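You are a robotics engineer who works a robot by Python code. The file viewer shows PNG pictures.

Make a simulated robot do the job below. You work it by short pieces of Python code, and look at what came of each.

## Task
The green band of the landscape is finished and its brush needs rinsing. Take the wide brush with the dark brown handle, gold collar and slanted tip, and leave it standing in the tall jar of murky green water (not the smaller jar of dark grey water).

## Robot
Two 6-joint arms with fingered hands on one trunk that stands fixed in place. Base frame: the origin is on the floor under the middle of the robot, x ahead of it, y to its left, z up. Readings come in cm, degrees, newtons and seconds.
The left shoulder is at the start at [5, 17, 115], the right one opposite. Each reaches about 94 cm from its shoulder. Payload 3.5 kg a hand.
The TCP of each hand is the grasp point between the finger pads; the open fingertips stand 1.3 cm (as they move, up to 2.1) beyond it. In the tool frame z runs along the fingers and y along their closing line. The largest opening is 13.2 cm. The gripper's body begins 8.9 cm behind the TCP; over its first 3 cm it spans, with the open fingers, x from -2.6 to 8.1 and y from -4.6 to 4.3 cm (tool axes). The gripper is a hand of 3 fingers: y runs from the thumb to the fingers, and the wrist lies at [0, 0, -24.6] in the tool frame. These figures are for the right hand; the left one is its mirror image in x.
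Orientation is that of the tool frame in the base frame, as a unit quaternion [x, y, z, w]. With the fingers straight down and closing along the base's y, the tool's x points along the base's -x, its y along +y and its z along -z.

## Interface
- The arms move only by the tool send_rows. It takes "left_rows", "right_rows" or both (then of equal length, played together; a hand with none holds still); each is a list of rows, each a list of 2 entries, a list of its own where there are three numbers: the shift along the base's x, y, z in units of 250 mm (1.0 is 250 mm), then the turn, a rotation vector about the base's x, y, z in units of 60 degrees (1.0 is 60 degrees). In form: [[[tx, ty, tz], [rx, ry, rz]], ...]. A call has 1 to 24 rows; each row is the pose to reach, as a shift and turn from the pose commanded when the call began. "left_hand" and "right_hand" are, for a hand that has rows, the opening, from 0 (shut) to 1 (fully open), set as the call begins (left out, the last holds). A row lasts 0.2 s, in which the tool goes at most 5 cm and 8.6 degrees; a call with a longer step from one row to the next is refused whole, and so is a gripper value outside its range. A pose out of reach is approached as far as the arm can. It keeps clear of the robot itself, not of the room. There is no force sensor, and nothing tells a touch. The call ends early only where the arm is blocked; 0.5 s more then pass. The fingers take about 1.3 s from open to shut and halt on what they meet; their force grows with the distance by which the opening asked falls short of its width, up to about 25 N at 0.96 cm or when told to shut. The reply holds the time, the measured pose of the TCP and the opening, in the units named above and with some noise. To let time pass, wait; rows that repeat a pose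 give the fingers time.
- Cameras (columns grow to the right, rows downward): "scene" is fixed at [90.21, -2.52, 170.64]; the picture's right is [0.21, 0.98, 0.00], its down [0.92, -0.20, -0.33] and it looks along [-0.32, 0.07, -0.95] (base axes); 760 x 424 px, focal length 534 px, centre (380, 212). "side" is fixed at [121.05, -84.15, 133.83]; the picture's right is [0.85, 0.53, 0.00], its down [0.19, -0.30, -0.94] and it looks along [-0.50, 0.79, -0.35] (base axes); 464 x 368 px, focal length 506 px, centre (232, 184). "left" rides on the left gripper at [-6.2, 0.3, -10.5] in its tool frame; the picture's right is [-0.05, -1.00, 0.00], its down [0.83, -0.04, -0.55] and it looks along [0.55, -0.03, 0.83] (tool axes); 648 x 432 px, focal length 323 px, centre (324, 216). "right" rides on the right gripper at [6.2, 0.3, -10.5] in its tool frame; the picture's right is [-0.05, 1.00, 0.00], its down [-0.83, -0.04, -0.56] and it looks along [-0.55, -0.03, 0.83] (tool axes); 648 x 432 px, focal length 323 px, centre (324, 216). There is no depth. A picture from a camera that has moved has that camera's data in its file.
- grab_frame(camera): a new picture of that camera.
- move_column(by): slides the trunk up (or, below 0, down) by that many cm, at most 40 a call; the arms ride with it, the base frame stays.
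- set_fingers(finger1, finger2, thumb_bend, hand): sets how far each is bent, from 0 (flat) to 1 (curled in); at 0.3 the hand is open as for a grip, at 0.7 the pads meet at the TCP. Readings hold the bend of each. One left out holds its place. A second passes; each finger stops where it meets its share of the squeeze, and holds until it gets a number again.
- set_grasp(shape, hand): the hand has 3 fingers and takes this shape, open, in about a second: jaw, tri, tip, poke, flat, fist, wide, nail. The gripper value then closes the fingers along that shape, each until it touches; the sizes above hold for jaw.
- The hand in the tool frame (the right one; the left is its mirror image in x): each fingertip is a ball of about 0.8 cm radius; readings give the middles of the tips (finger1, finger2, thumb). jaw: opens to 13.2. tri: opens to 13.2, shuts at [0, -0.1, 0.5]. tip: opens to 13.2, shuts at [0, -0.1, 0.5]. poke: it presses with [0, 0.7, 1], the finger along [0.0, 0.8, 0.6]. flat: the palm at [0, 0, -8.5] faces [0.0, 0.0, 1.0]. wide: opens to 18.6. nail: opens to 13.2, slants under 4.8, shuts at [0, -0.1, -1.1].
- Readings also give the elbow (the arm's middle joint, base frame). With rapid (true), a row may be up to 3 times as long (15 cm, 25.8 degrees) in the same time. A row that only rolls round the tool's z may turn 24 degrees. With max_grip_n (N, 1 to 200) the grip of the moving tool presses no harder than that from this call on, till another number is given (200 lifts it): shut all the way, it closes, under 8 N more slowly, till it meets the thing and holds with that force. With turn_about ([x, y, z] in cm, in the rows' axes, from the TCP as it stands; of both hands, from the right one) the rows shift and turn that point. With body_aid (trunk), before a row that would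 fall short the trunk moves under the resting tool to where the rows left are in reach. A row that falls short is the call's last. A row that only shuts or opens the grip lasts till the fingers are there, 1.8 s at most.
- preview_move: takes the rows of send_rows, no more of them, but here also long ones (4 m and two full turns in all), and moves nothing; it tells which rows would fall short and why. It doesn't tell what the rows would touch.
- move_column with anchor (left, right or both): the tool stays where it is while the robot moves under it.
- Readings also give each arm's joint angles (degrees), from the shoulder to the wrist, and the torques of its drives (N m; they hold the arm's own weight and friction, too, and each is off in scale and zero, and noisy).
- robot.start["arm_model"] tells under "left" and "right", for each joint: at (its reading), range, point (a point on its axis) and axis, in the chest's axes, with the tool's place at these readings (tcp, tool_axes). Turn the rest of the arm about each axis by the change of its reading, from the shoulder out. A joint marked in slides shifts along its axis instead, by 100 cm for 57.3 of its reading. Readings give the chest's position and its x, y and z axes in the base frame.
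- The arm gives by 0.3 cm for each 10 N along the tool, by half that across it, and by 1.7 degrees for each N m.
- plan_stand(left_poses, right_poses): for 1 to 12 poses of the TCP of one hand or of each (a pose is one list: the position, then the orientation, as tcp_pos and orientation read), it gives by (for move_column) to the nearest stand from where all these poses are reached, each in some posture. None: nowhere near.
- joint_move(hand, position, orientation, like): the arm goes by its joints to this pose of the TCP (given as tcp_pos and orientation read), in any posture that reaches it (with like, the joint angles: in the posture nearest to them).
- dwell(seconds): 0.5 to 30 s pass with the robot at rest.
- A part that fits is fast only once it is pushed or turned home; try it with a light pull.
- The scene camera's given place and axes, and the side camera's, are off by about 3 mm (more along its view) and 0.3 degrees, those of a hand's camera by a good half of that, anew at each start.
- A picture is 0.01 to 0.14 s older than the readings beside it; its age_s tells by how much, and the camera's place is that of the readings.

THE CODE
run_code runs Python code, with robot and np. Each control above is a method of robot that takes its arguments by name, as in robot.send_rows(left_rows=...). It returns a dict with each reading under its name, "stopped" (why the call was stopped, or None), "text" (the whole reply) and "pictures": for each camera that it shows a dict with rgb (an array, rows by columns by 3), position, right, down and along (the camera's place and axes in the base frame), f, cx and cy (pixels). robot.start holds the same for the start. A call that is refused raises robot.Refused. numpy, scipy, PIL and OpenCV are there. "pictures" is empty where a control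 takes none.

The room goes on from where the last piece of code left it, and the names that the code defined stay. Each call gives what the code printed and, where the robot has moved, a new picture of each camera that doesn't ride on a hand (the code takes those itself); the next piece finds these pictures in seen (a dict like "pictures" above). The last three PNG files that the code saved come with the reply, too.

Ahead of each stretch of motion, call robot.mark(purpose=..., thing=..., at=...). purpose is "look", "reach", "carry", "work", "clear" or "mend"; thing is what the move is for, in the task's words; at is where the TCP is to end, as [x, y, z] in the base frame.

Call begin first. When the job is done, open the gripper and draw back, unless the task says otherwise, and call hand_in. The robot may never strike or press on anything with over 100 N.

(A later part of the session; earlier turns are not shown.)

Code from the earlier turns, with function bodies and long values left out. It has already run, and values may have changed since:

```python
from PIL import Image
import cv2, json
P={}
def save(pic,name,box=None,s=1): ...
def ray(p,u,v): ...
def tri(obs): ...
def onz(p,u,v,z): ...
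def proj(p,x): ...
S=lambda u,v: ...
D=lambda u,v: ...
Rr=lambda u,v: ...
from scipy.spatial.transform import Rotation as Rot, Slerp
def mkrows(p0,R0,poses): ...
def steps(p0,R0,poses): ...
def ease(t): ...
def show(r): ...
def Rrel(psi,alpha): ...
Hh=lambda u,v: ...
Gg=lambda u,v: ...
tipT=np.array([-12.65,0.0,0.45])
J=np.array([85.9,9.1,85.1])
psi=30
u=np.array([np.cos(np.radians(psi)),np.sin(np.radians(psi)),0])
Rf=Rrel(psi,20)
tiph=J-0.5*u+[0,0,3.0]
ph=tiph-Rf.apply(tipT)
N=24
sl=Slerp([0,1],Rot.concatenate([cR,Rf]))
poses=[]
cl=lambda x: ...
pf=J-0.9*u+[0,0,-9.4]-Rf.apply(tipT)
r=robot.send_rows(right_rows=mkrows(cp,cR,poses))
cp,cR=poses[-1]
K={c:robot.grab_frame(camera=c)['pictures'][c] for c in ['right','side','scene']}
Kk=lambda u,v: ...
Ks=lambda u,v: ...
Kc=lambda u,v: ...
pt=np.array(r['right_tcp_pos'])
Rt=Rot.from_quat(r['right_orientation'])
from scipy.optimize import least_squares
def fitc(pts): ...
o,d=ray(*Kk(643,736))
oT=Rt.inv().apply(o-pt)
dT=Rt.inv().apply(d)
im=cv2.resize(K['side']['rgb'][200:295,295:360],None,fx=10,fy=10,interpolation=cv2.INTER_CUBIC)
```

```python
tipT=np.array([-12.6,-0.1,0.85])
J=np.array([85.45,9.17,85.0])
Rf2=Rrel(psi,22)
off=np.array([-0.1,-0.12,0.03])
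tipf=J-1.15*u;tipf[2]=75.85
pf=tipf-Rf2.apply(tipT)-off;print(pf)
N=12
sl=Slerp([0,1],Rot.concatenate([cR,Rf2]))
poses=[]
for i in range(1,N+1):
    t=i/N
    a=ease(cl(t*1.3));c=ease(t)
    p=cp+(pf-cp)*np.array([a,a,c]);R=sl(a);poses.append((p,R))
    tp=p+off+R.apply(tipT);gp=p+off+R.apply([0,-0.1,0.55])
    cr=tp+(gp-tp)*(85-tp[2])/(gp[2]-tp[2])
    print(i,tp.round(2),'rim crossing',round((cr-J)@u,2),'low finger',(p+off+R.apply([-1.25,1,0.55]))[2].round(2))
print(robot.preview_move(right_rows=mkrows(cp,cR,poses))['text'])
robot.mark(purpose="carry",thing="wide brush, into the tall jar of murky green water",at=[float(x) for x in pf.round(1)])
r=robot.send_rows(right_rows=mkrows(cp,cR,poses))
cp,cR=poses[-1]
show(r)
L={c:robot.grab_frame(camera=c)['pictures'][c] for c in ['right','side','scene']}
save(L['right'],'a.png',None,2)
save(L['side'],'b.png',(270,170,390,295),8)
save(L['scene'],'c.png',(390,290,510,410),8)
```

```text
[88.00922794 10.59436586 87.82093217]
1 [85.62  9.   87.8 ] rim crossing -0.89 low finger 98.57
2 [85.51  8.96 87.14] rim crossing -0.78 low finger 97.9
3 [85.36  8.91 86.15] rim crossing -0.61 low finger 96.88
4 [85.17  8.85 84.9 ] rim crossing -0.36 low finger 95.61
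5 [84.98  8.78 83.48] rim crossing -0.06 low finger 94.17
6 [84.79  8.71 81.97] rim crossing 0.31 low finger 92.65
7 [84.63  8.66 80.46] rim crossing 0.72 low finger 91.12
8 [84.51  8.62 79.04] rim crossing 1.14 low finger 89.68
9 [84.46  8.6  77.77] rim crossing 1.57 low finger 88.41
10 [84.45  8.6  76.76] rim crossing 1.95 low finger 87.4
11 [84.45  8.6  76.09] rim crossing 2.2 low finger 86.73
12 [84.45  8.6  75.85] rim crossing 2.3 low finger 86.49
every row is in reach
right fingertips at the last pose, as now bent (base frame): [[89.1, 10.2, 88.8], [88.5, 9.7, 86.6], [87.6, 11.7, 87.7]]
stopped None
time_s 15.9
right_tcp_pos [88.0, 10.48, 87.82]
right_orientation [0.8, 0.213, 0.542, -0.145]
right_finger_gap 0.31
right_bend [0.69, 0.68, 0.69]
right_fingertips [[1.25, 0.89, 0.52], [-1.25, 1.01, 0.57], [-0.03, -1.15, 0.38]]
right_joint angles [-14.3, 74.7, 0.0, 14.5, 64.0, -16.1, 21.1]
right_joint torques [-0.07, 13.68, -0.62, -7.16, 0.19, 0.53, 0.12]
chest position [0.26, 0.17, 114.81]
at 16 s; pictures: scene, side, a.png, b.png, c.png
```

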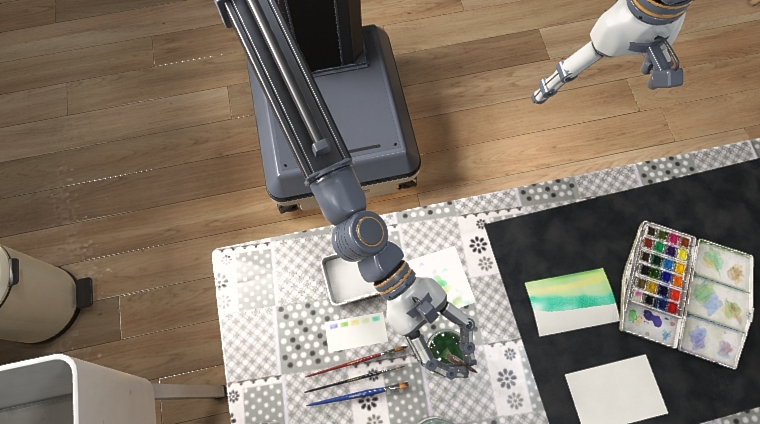

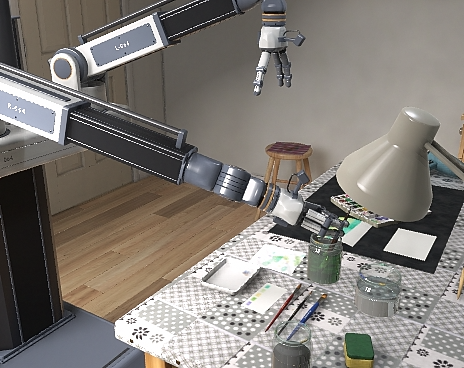

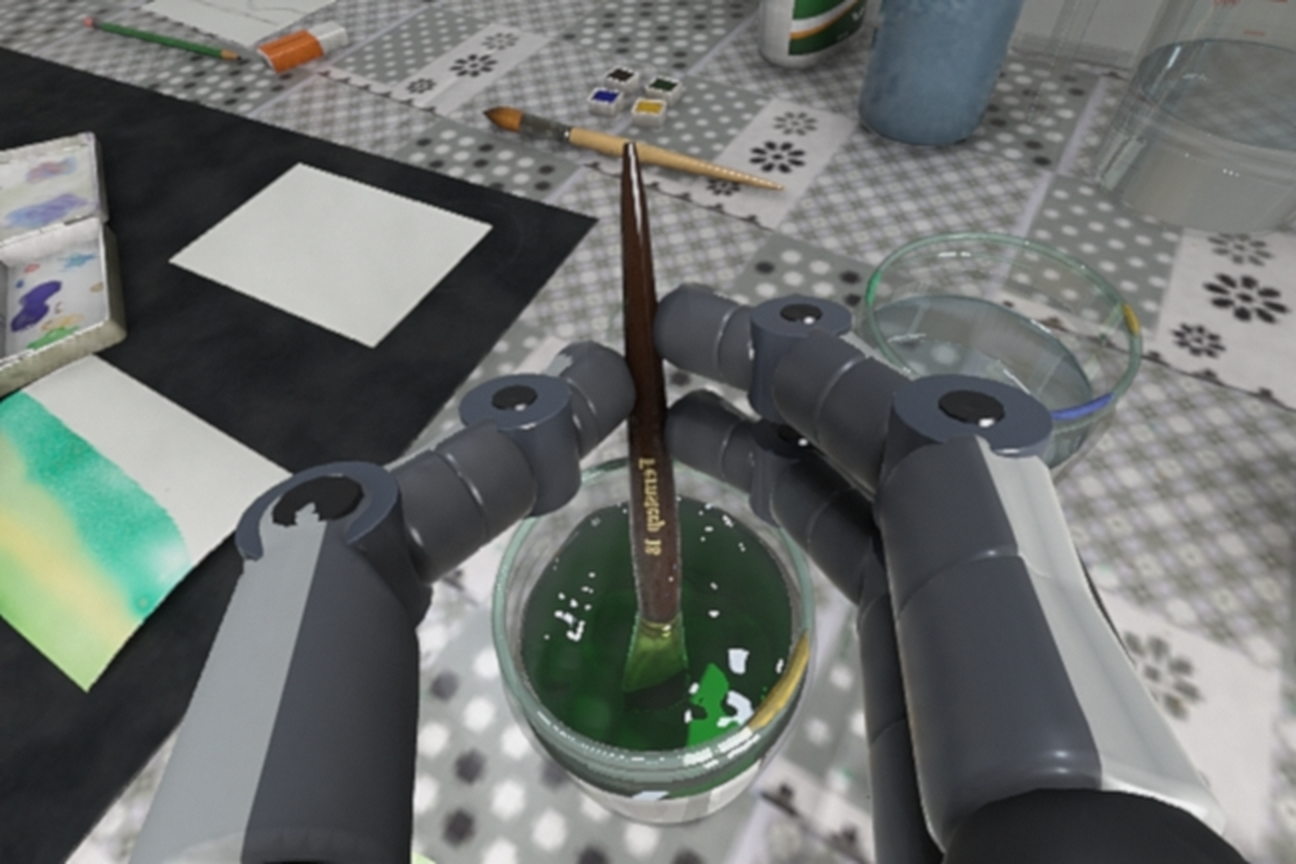

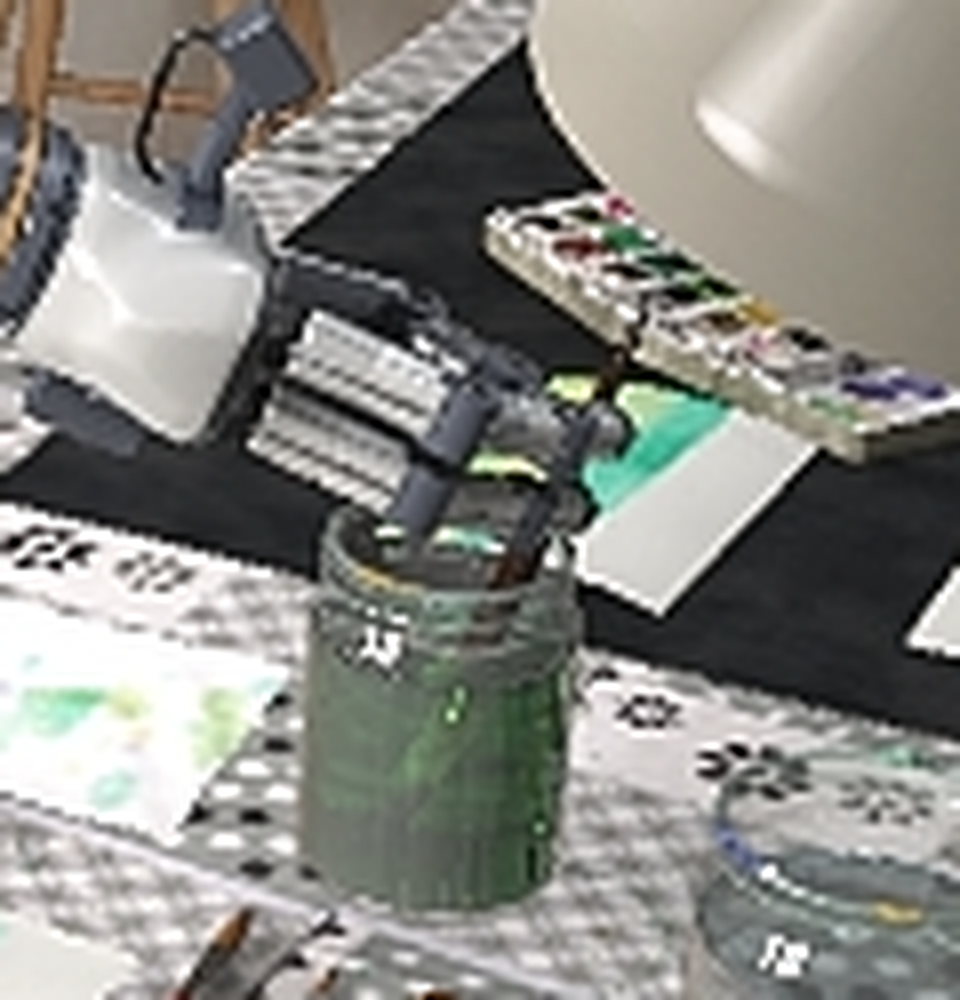

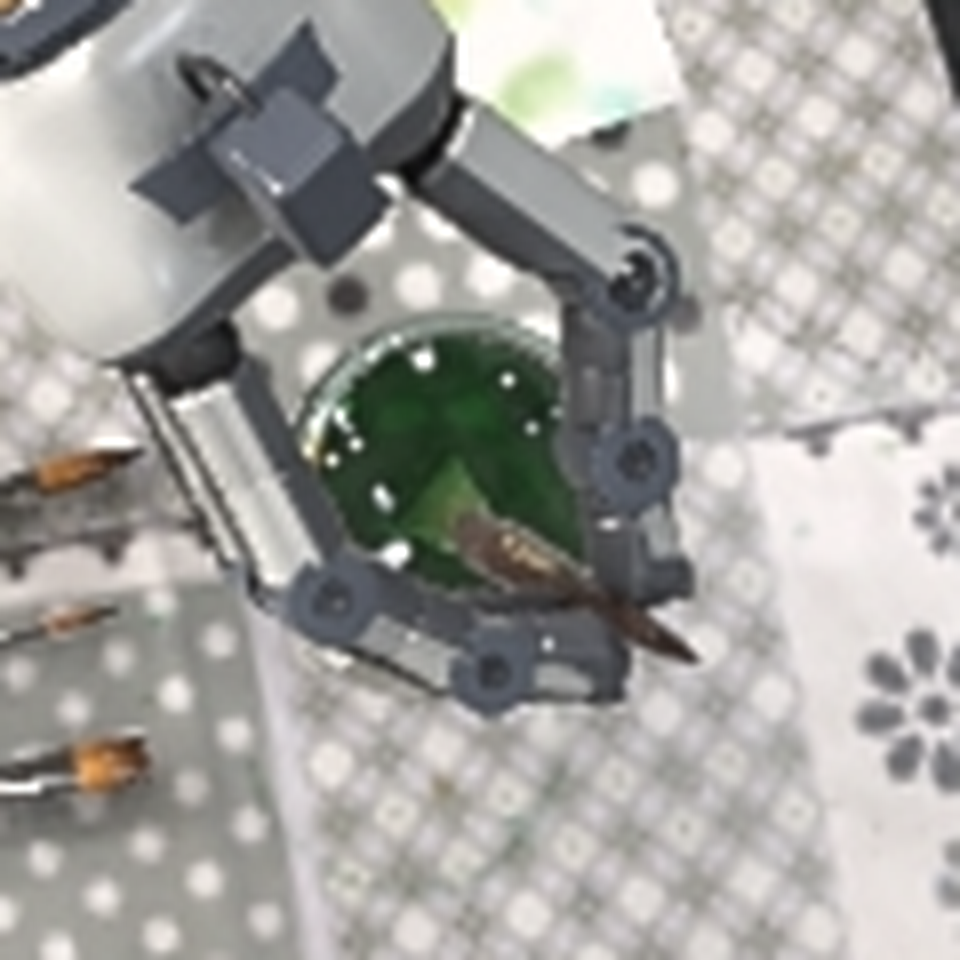

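```python
pe=cp-cR.apply([0,0,13])+np.array([0,0,7])
poses=[(cp,cR)]*3
N=10
for i in range(1,N+1):
    t=i/N
    poses.append((cp-cR.apply([0,0,13])*ease(t)+np.array([0,0,7])*ease(t)**1.3,cR))
print(pe,steps(cp,cR,poses))
pv=robot.preview_move(right_rows=mkrows(cp,cR,poses))['text'];print(pv)
assert 'every row is in reach' in pv
robot.mark(purpose="clear",thing="wide brush standing in the tall jar",at=[float(x) for x in pe.round(1)])
r=robot.send_rows(right_rows=mkrows(cp,cR,poses),right_hand=0.35)
cp,cR=poses[-1]
show(r)
M={c:robot.grab_frame(camera=c)['pictures'][c] for c in ['right','side','scene']}
save(M['right'],'a.png',None,2)
save(M['side'],'b.png',(270,170,390,295),8)
save(M['scene'],'c.png',(390,290,510,410),8)
```

```text
[77.5706859   4.56767081 99.69081789] [(0.0, 0.0), (0.0, 0.0), (0.0, 0.0), (0.39, 0.0), (1.14, 0.0), (1.76, 0.0), (2.23, 0.0), (2.51, 0.0), (2.58, 0.0), (2.42, 0.0), (2.03, 0.0), (1.39, 0.0), (0.52, 0.0)]
every row is in reach
right fingertips at the last pose, as now bent (base frame): [[78.7, 4.2, 100.7], [78.0, 3.7, 98.4], [77.2, 5.7, 99.6]]
stopped None
time_s 19.9
right_tcp_pos [77.51, 4.52, 99.83]
right_orientation [0.8, 0.213, 0.542, -0.145]
right_finger_gap 4.54
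right_bend [0.56, 0.56, 0.56]
right_fingertips [[1.16, 3.02, 0.51], [-1.27, 3.1, 0.56], [0.01, -3.3, 0.37]]
right_joint angles [-10.9, 83.8, 0.0, 6.8, 47.9, -24.0, 37.4]
right_joint torques [-0.2, 10.45, -0.5, -3.42, 0.26, 0.72, -0.06]
chest position [0.25, 0.16, 114.82]
at 20 s; pictures: scene, side, a.png, b.png, c.png
```

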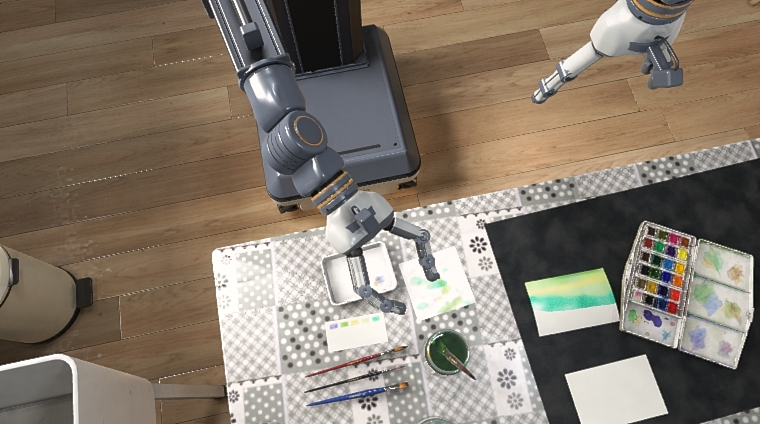

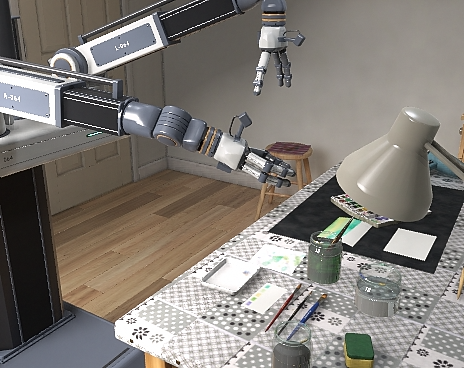

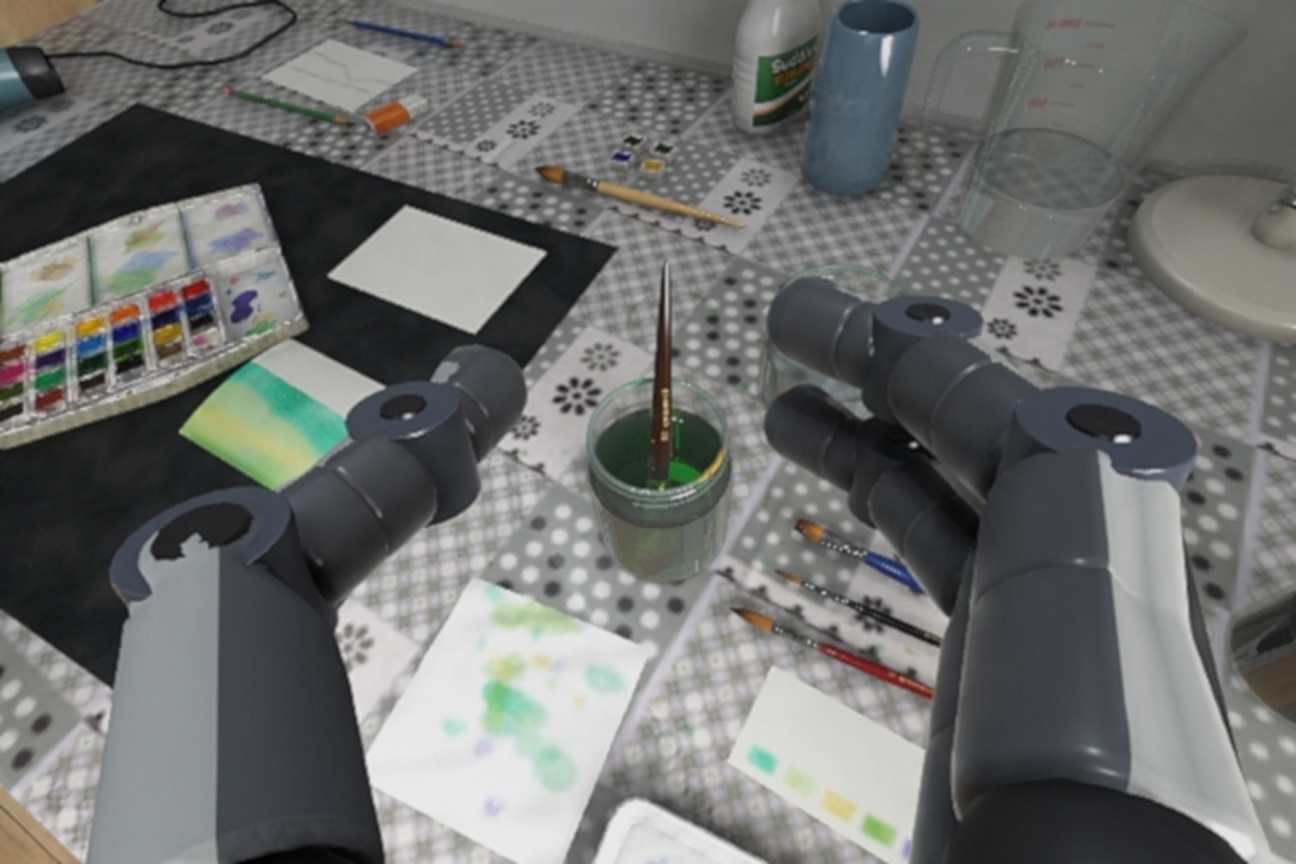

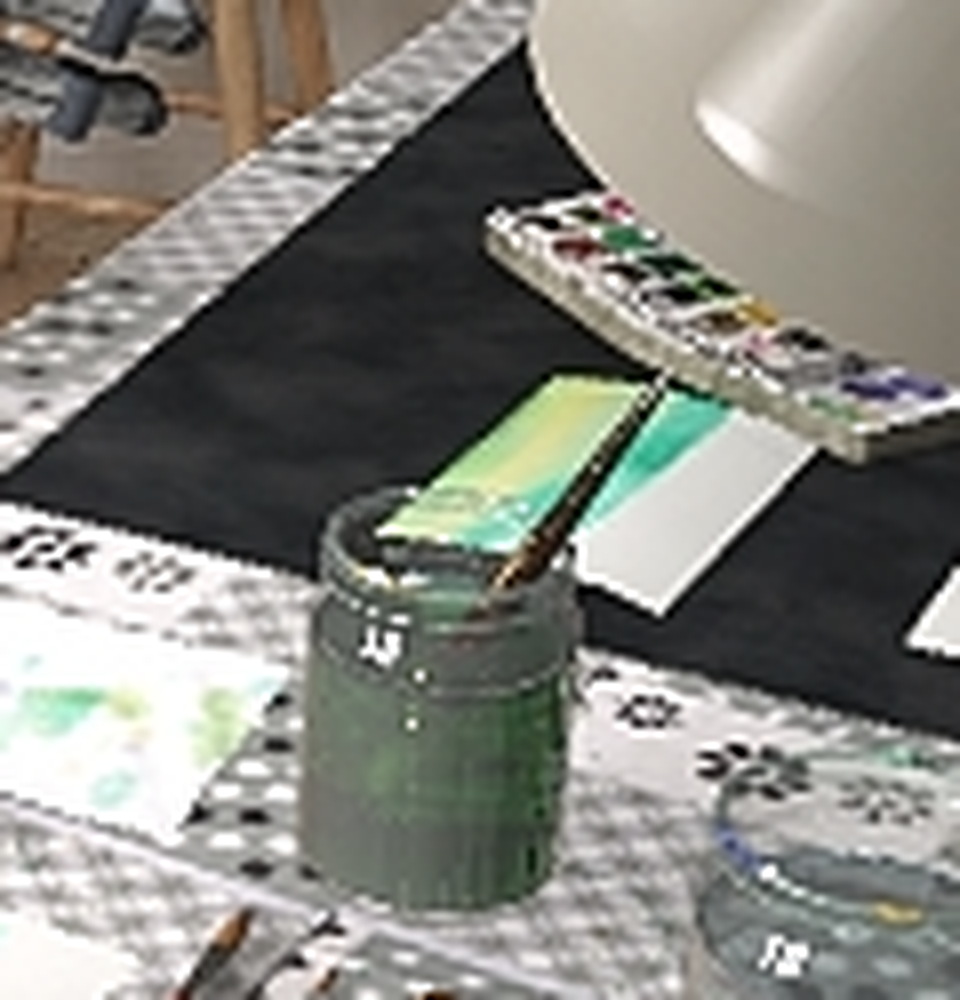

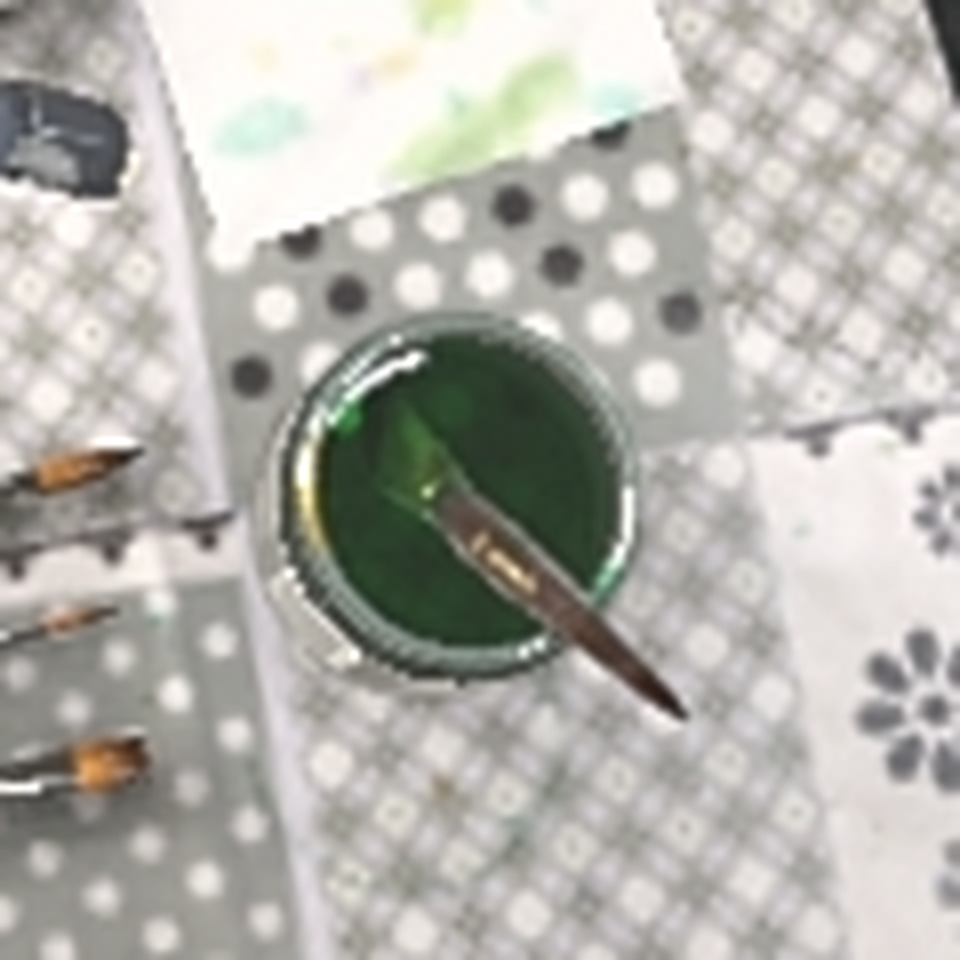

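```python
E={c:robot.grab_frame(camera=c)['pictures'][c] for c in ['right','scene']}
print(tri([(M['right'],666/2,260/2),(M['scene'],390+688/8,290+720/8),(M['side'],270+668/8,170+372/8)]))
Image.fromarray(np.vstack([P['scene']['rgb'][200:,200:],E['scene']['rgb'][200:,200:]])).resize((1120,896),Image.LANCZOS).save('a.png')
Image.fromarray(np.hstack([M['right']['rgb'][110:310,270:390],E['right']['rgb'][110:310,270:390]])).resize((960,800),Image.LANCZOS).save('b.png')
```

```text
(array([90.87, 11.43, 90.31]), [0.07, 0.08, 0.07])
at 20 s; pictures: a.png, b.png
```

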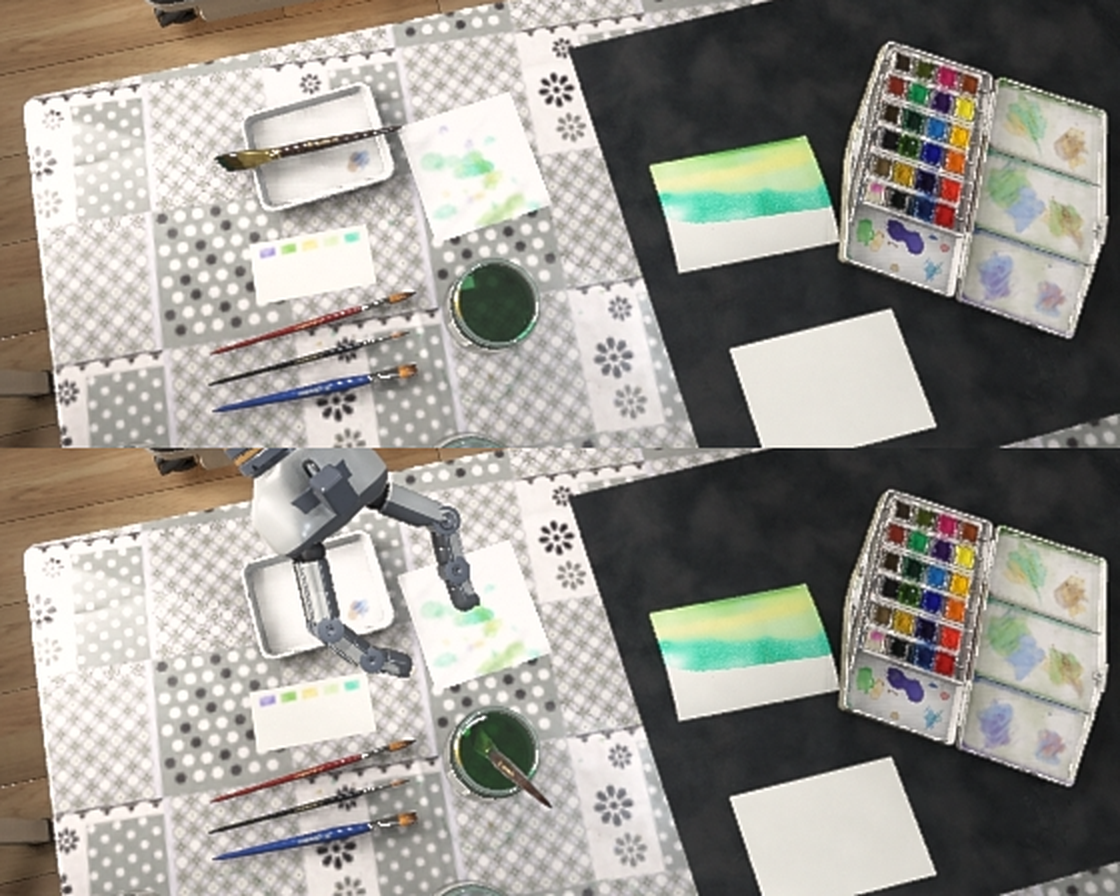

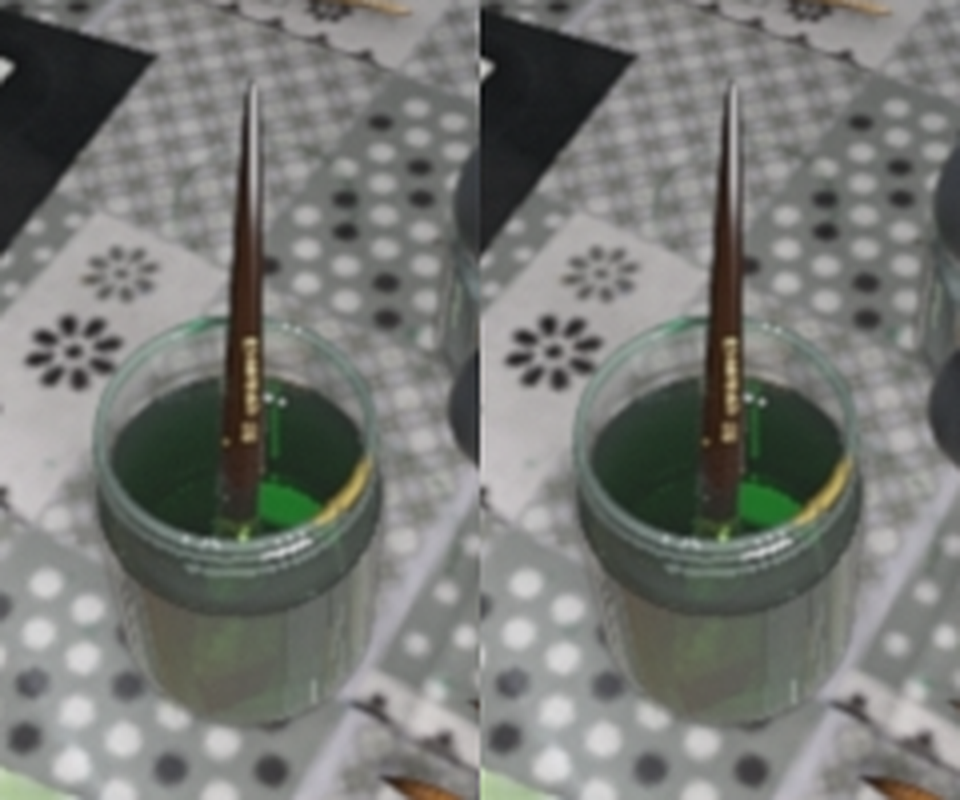

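Request:
hand_in()

```text
Handed in.
```

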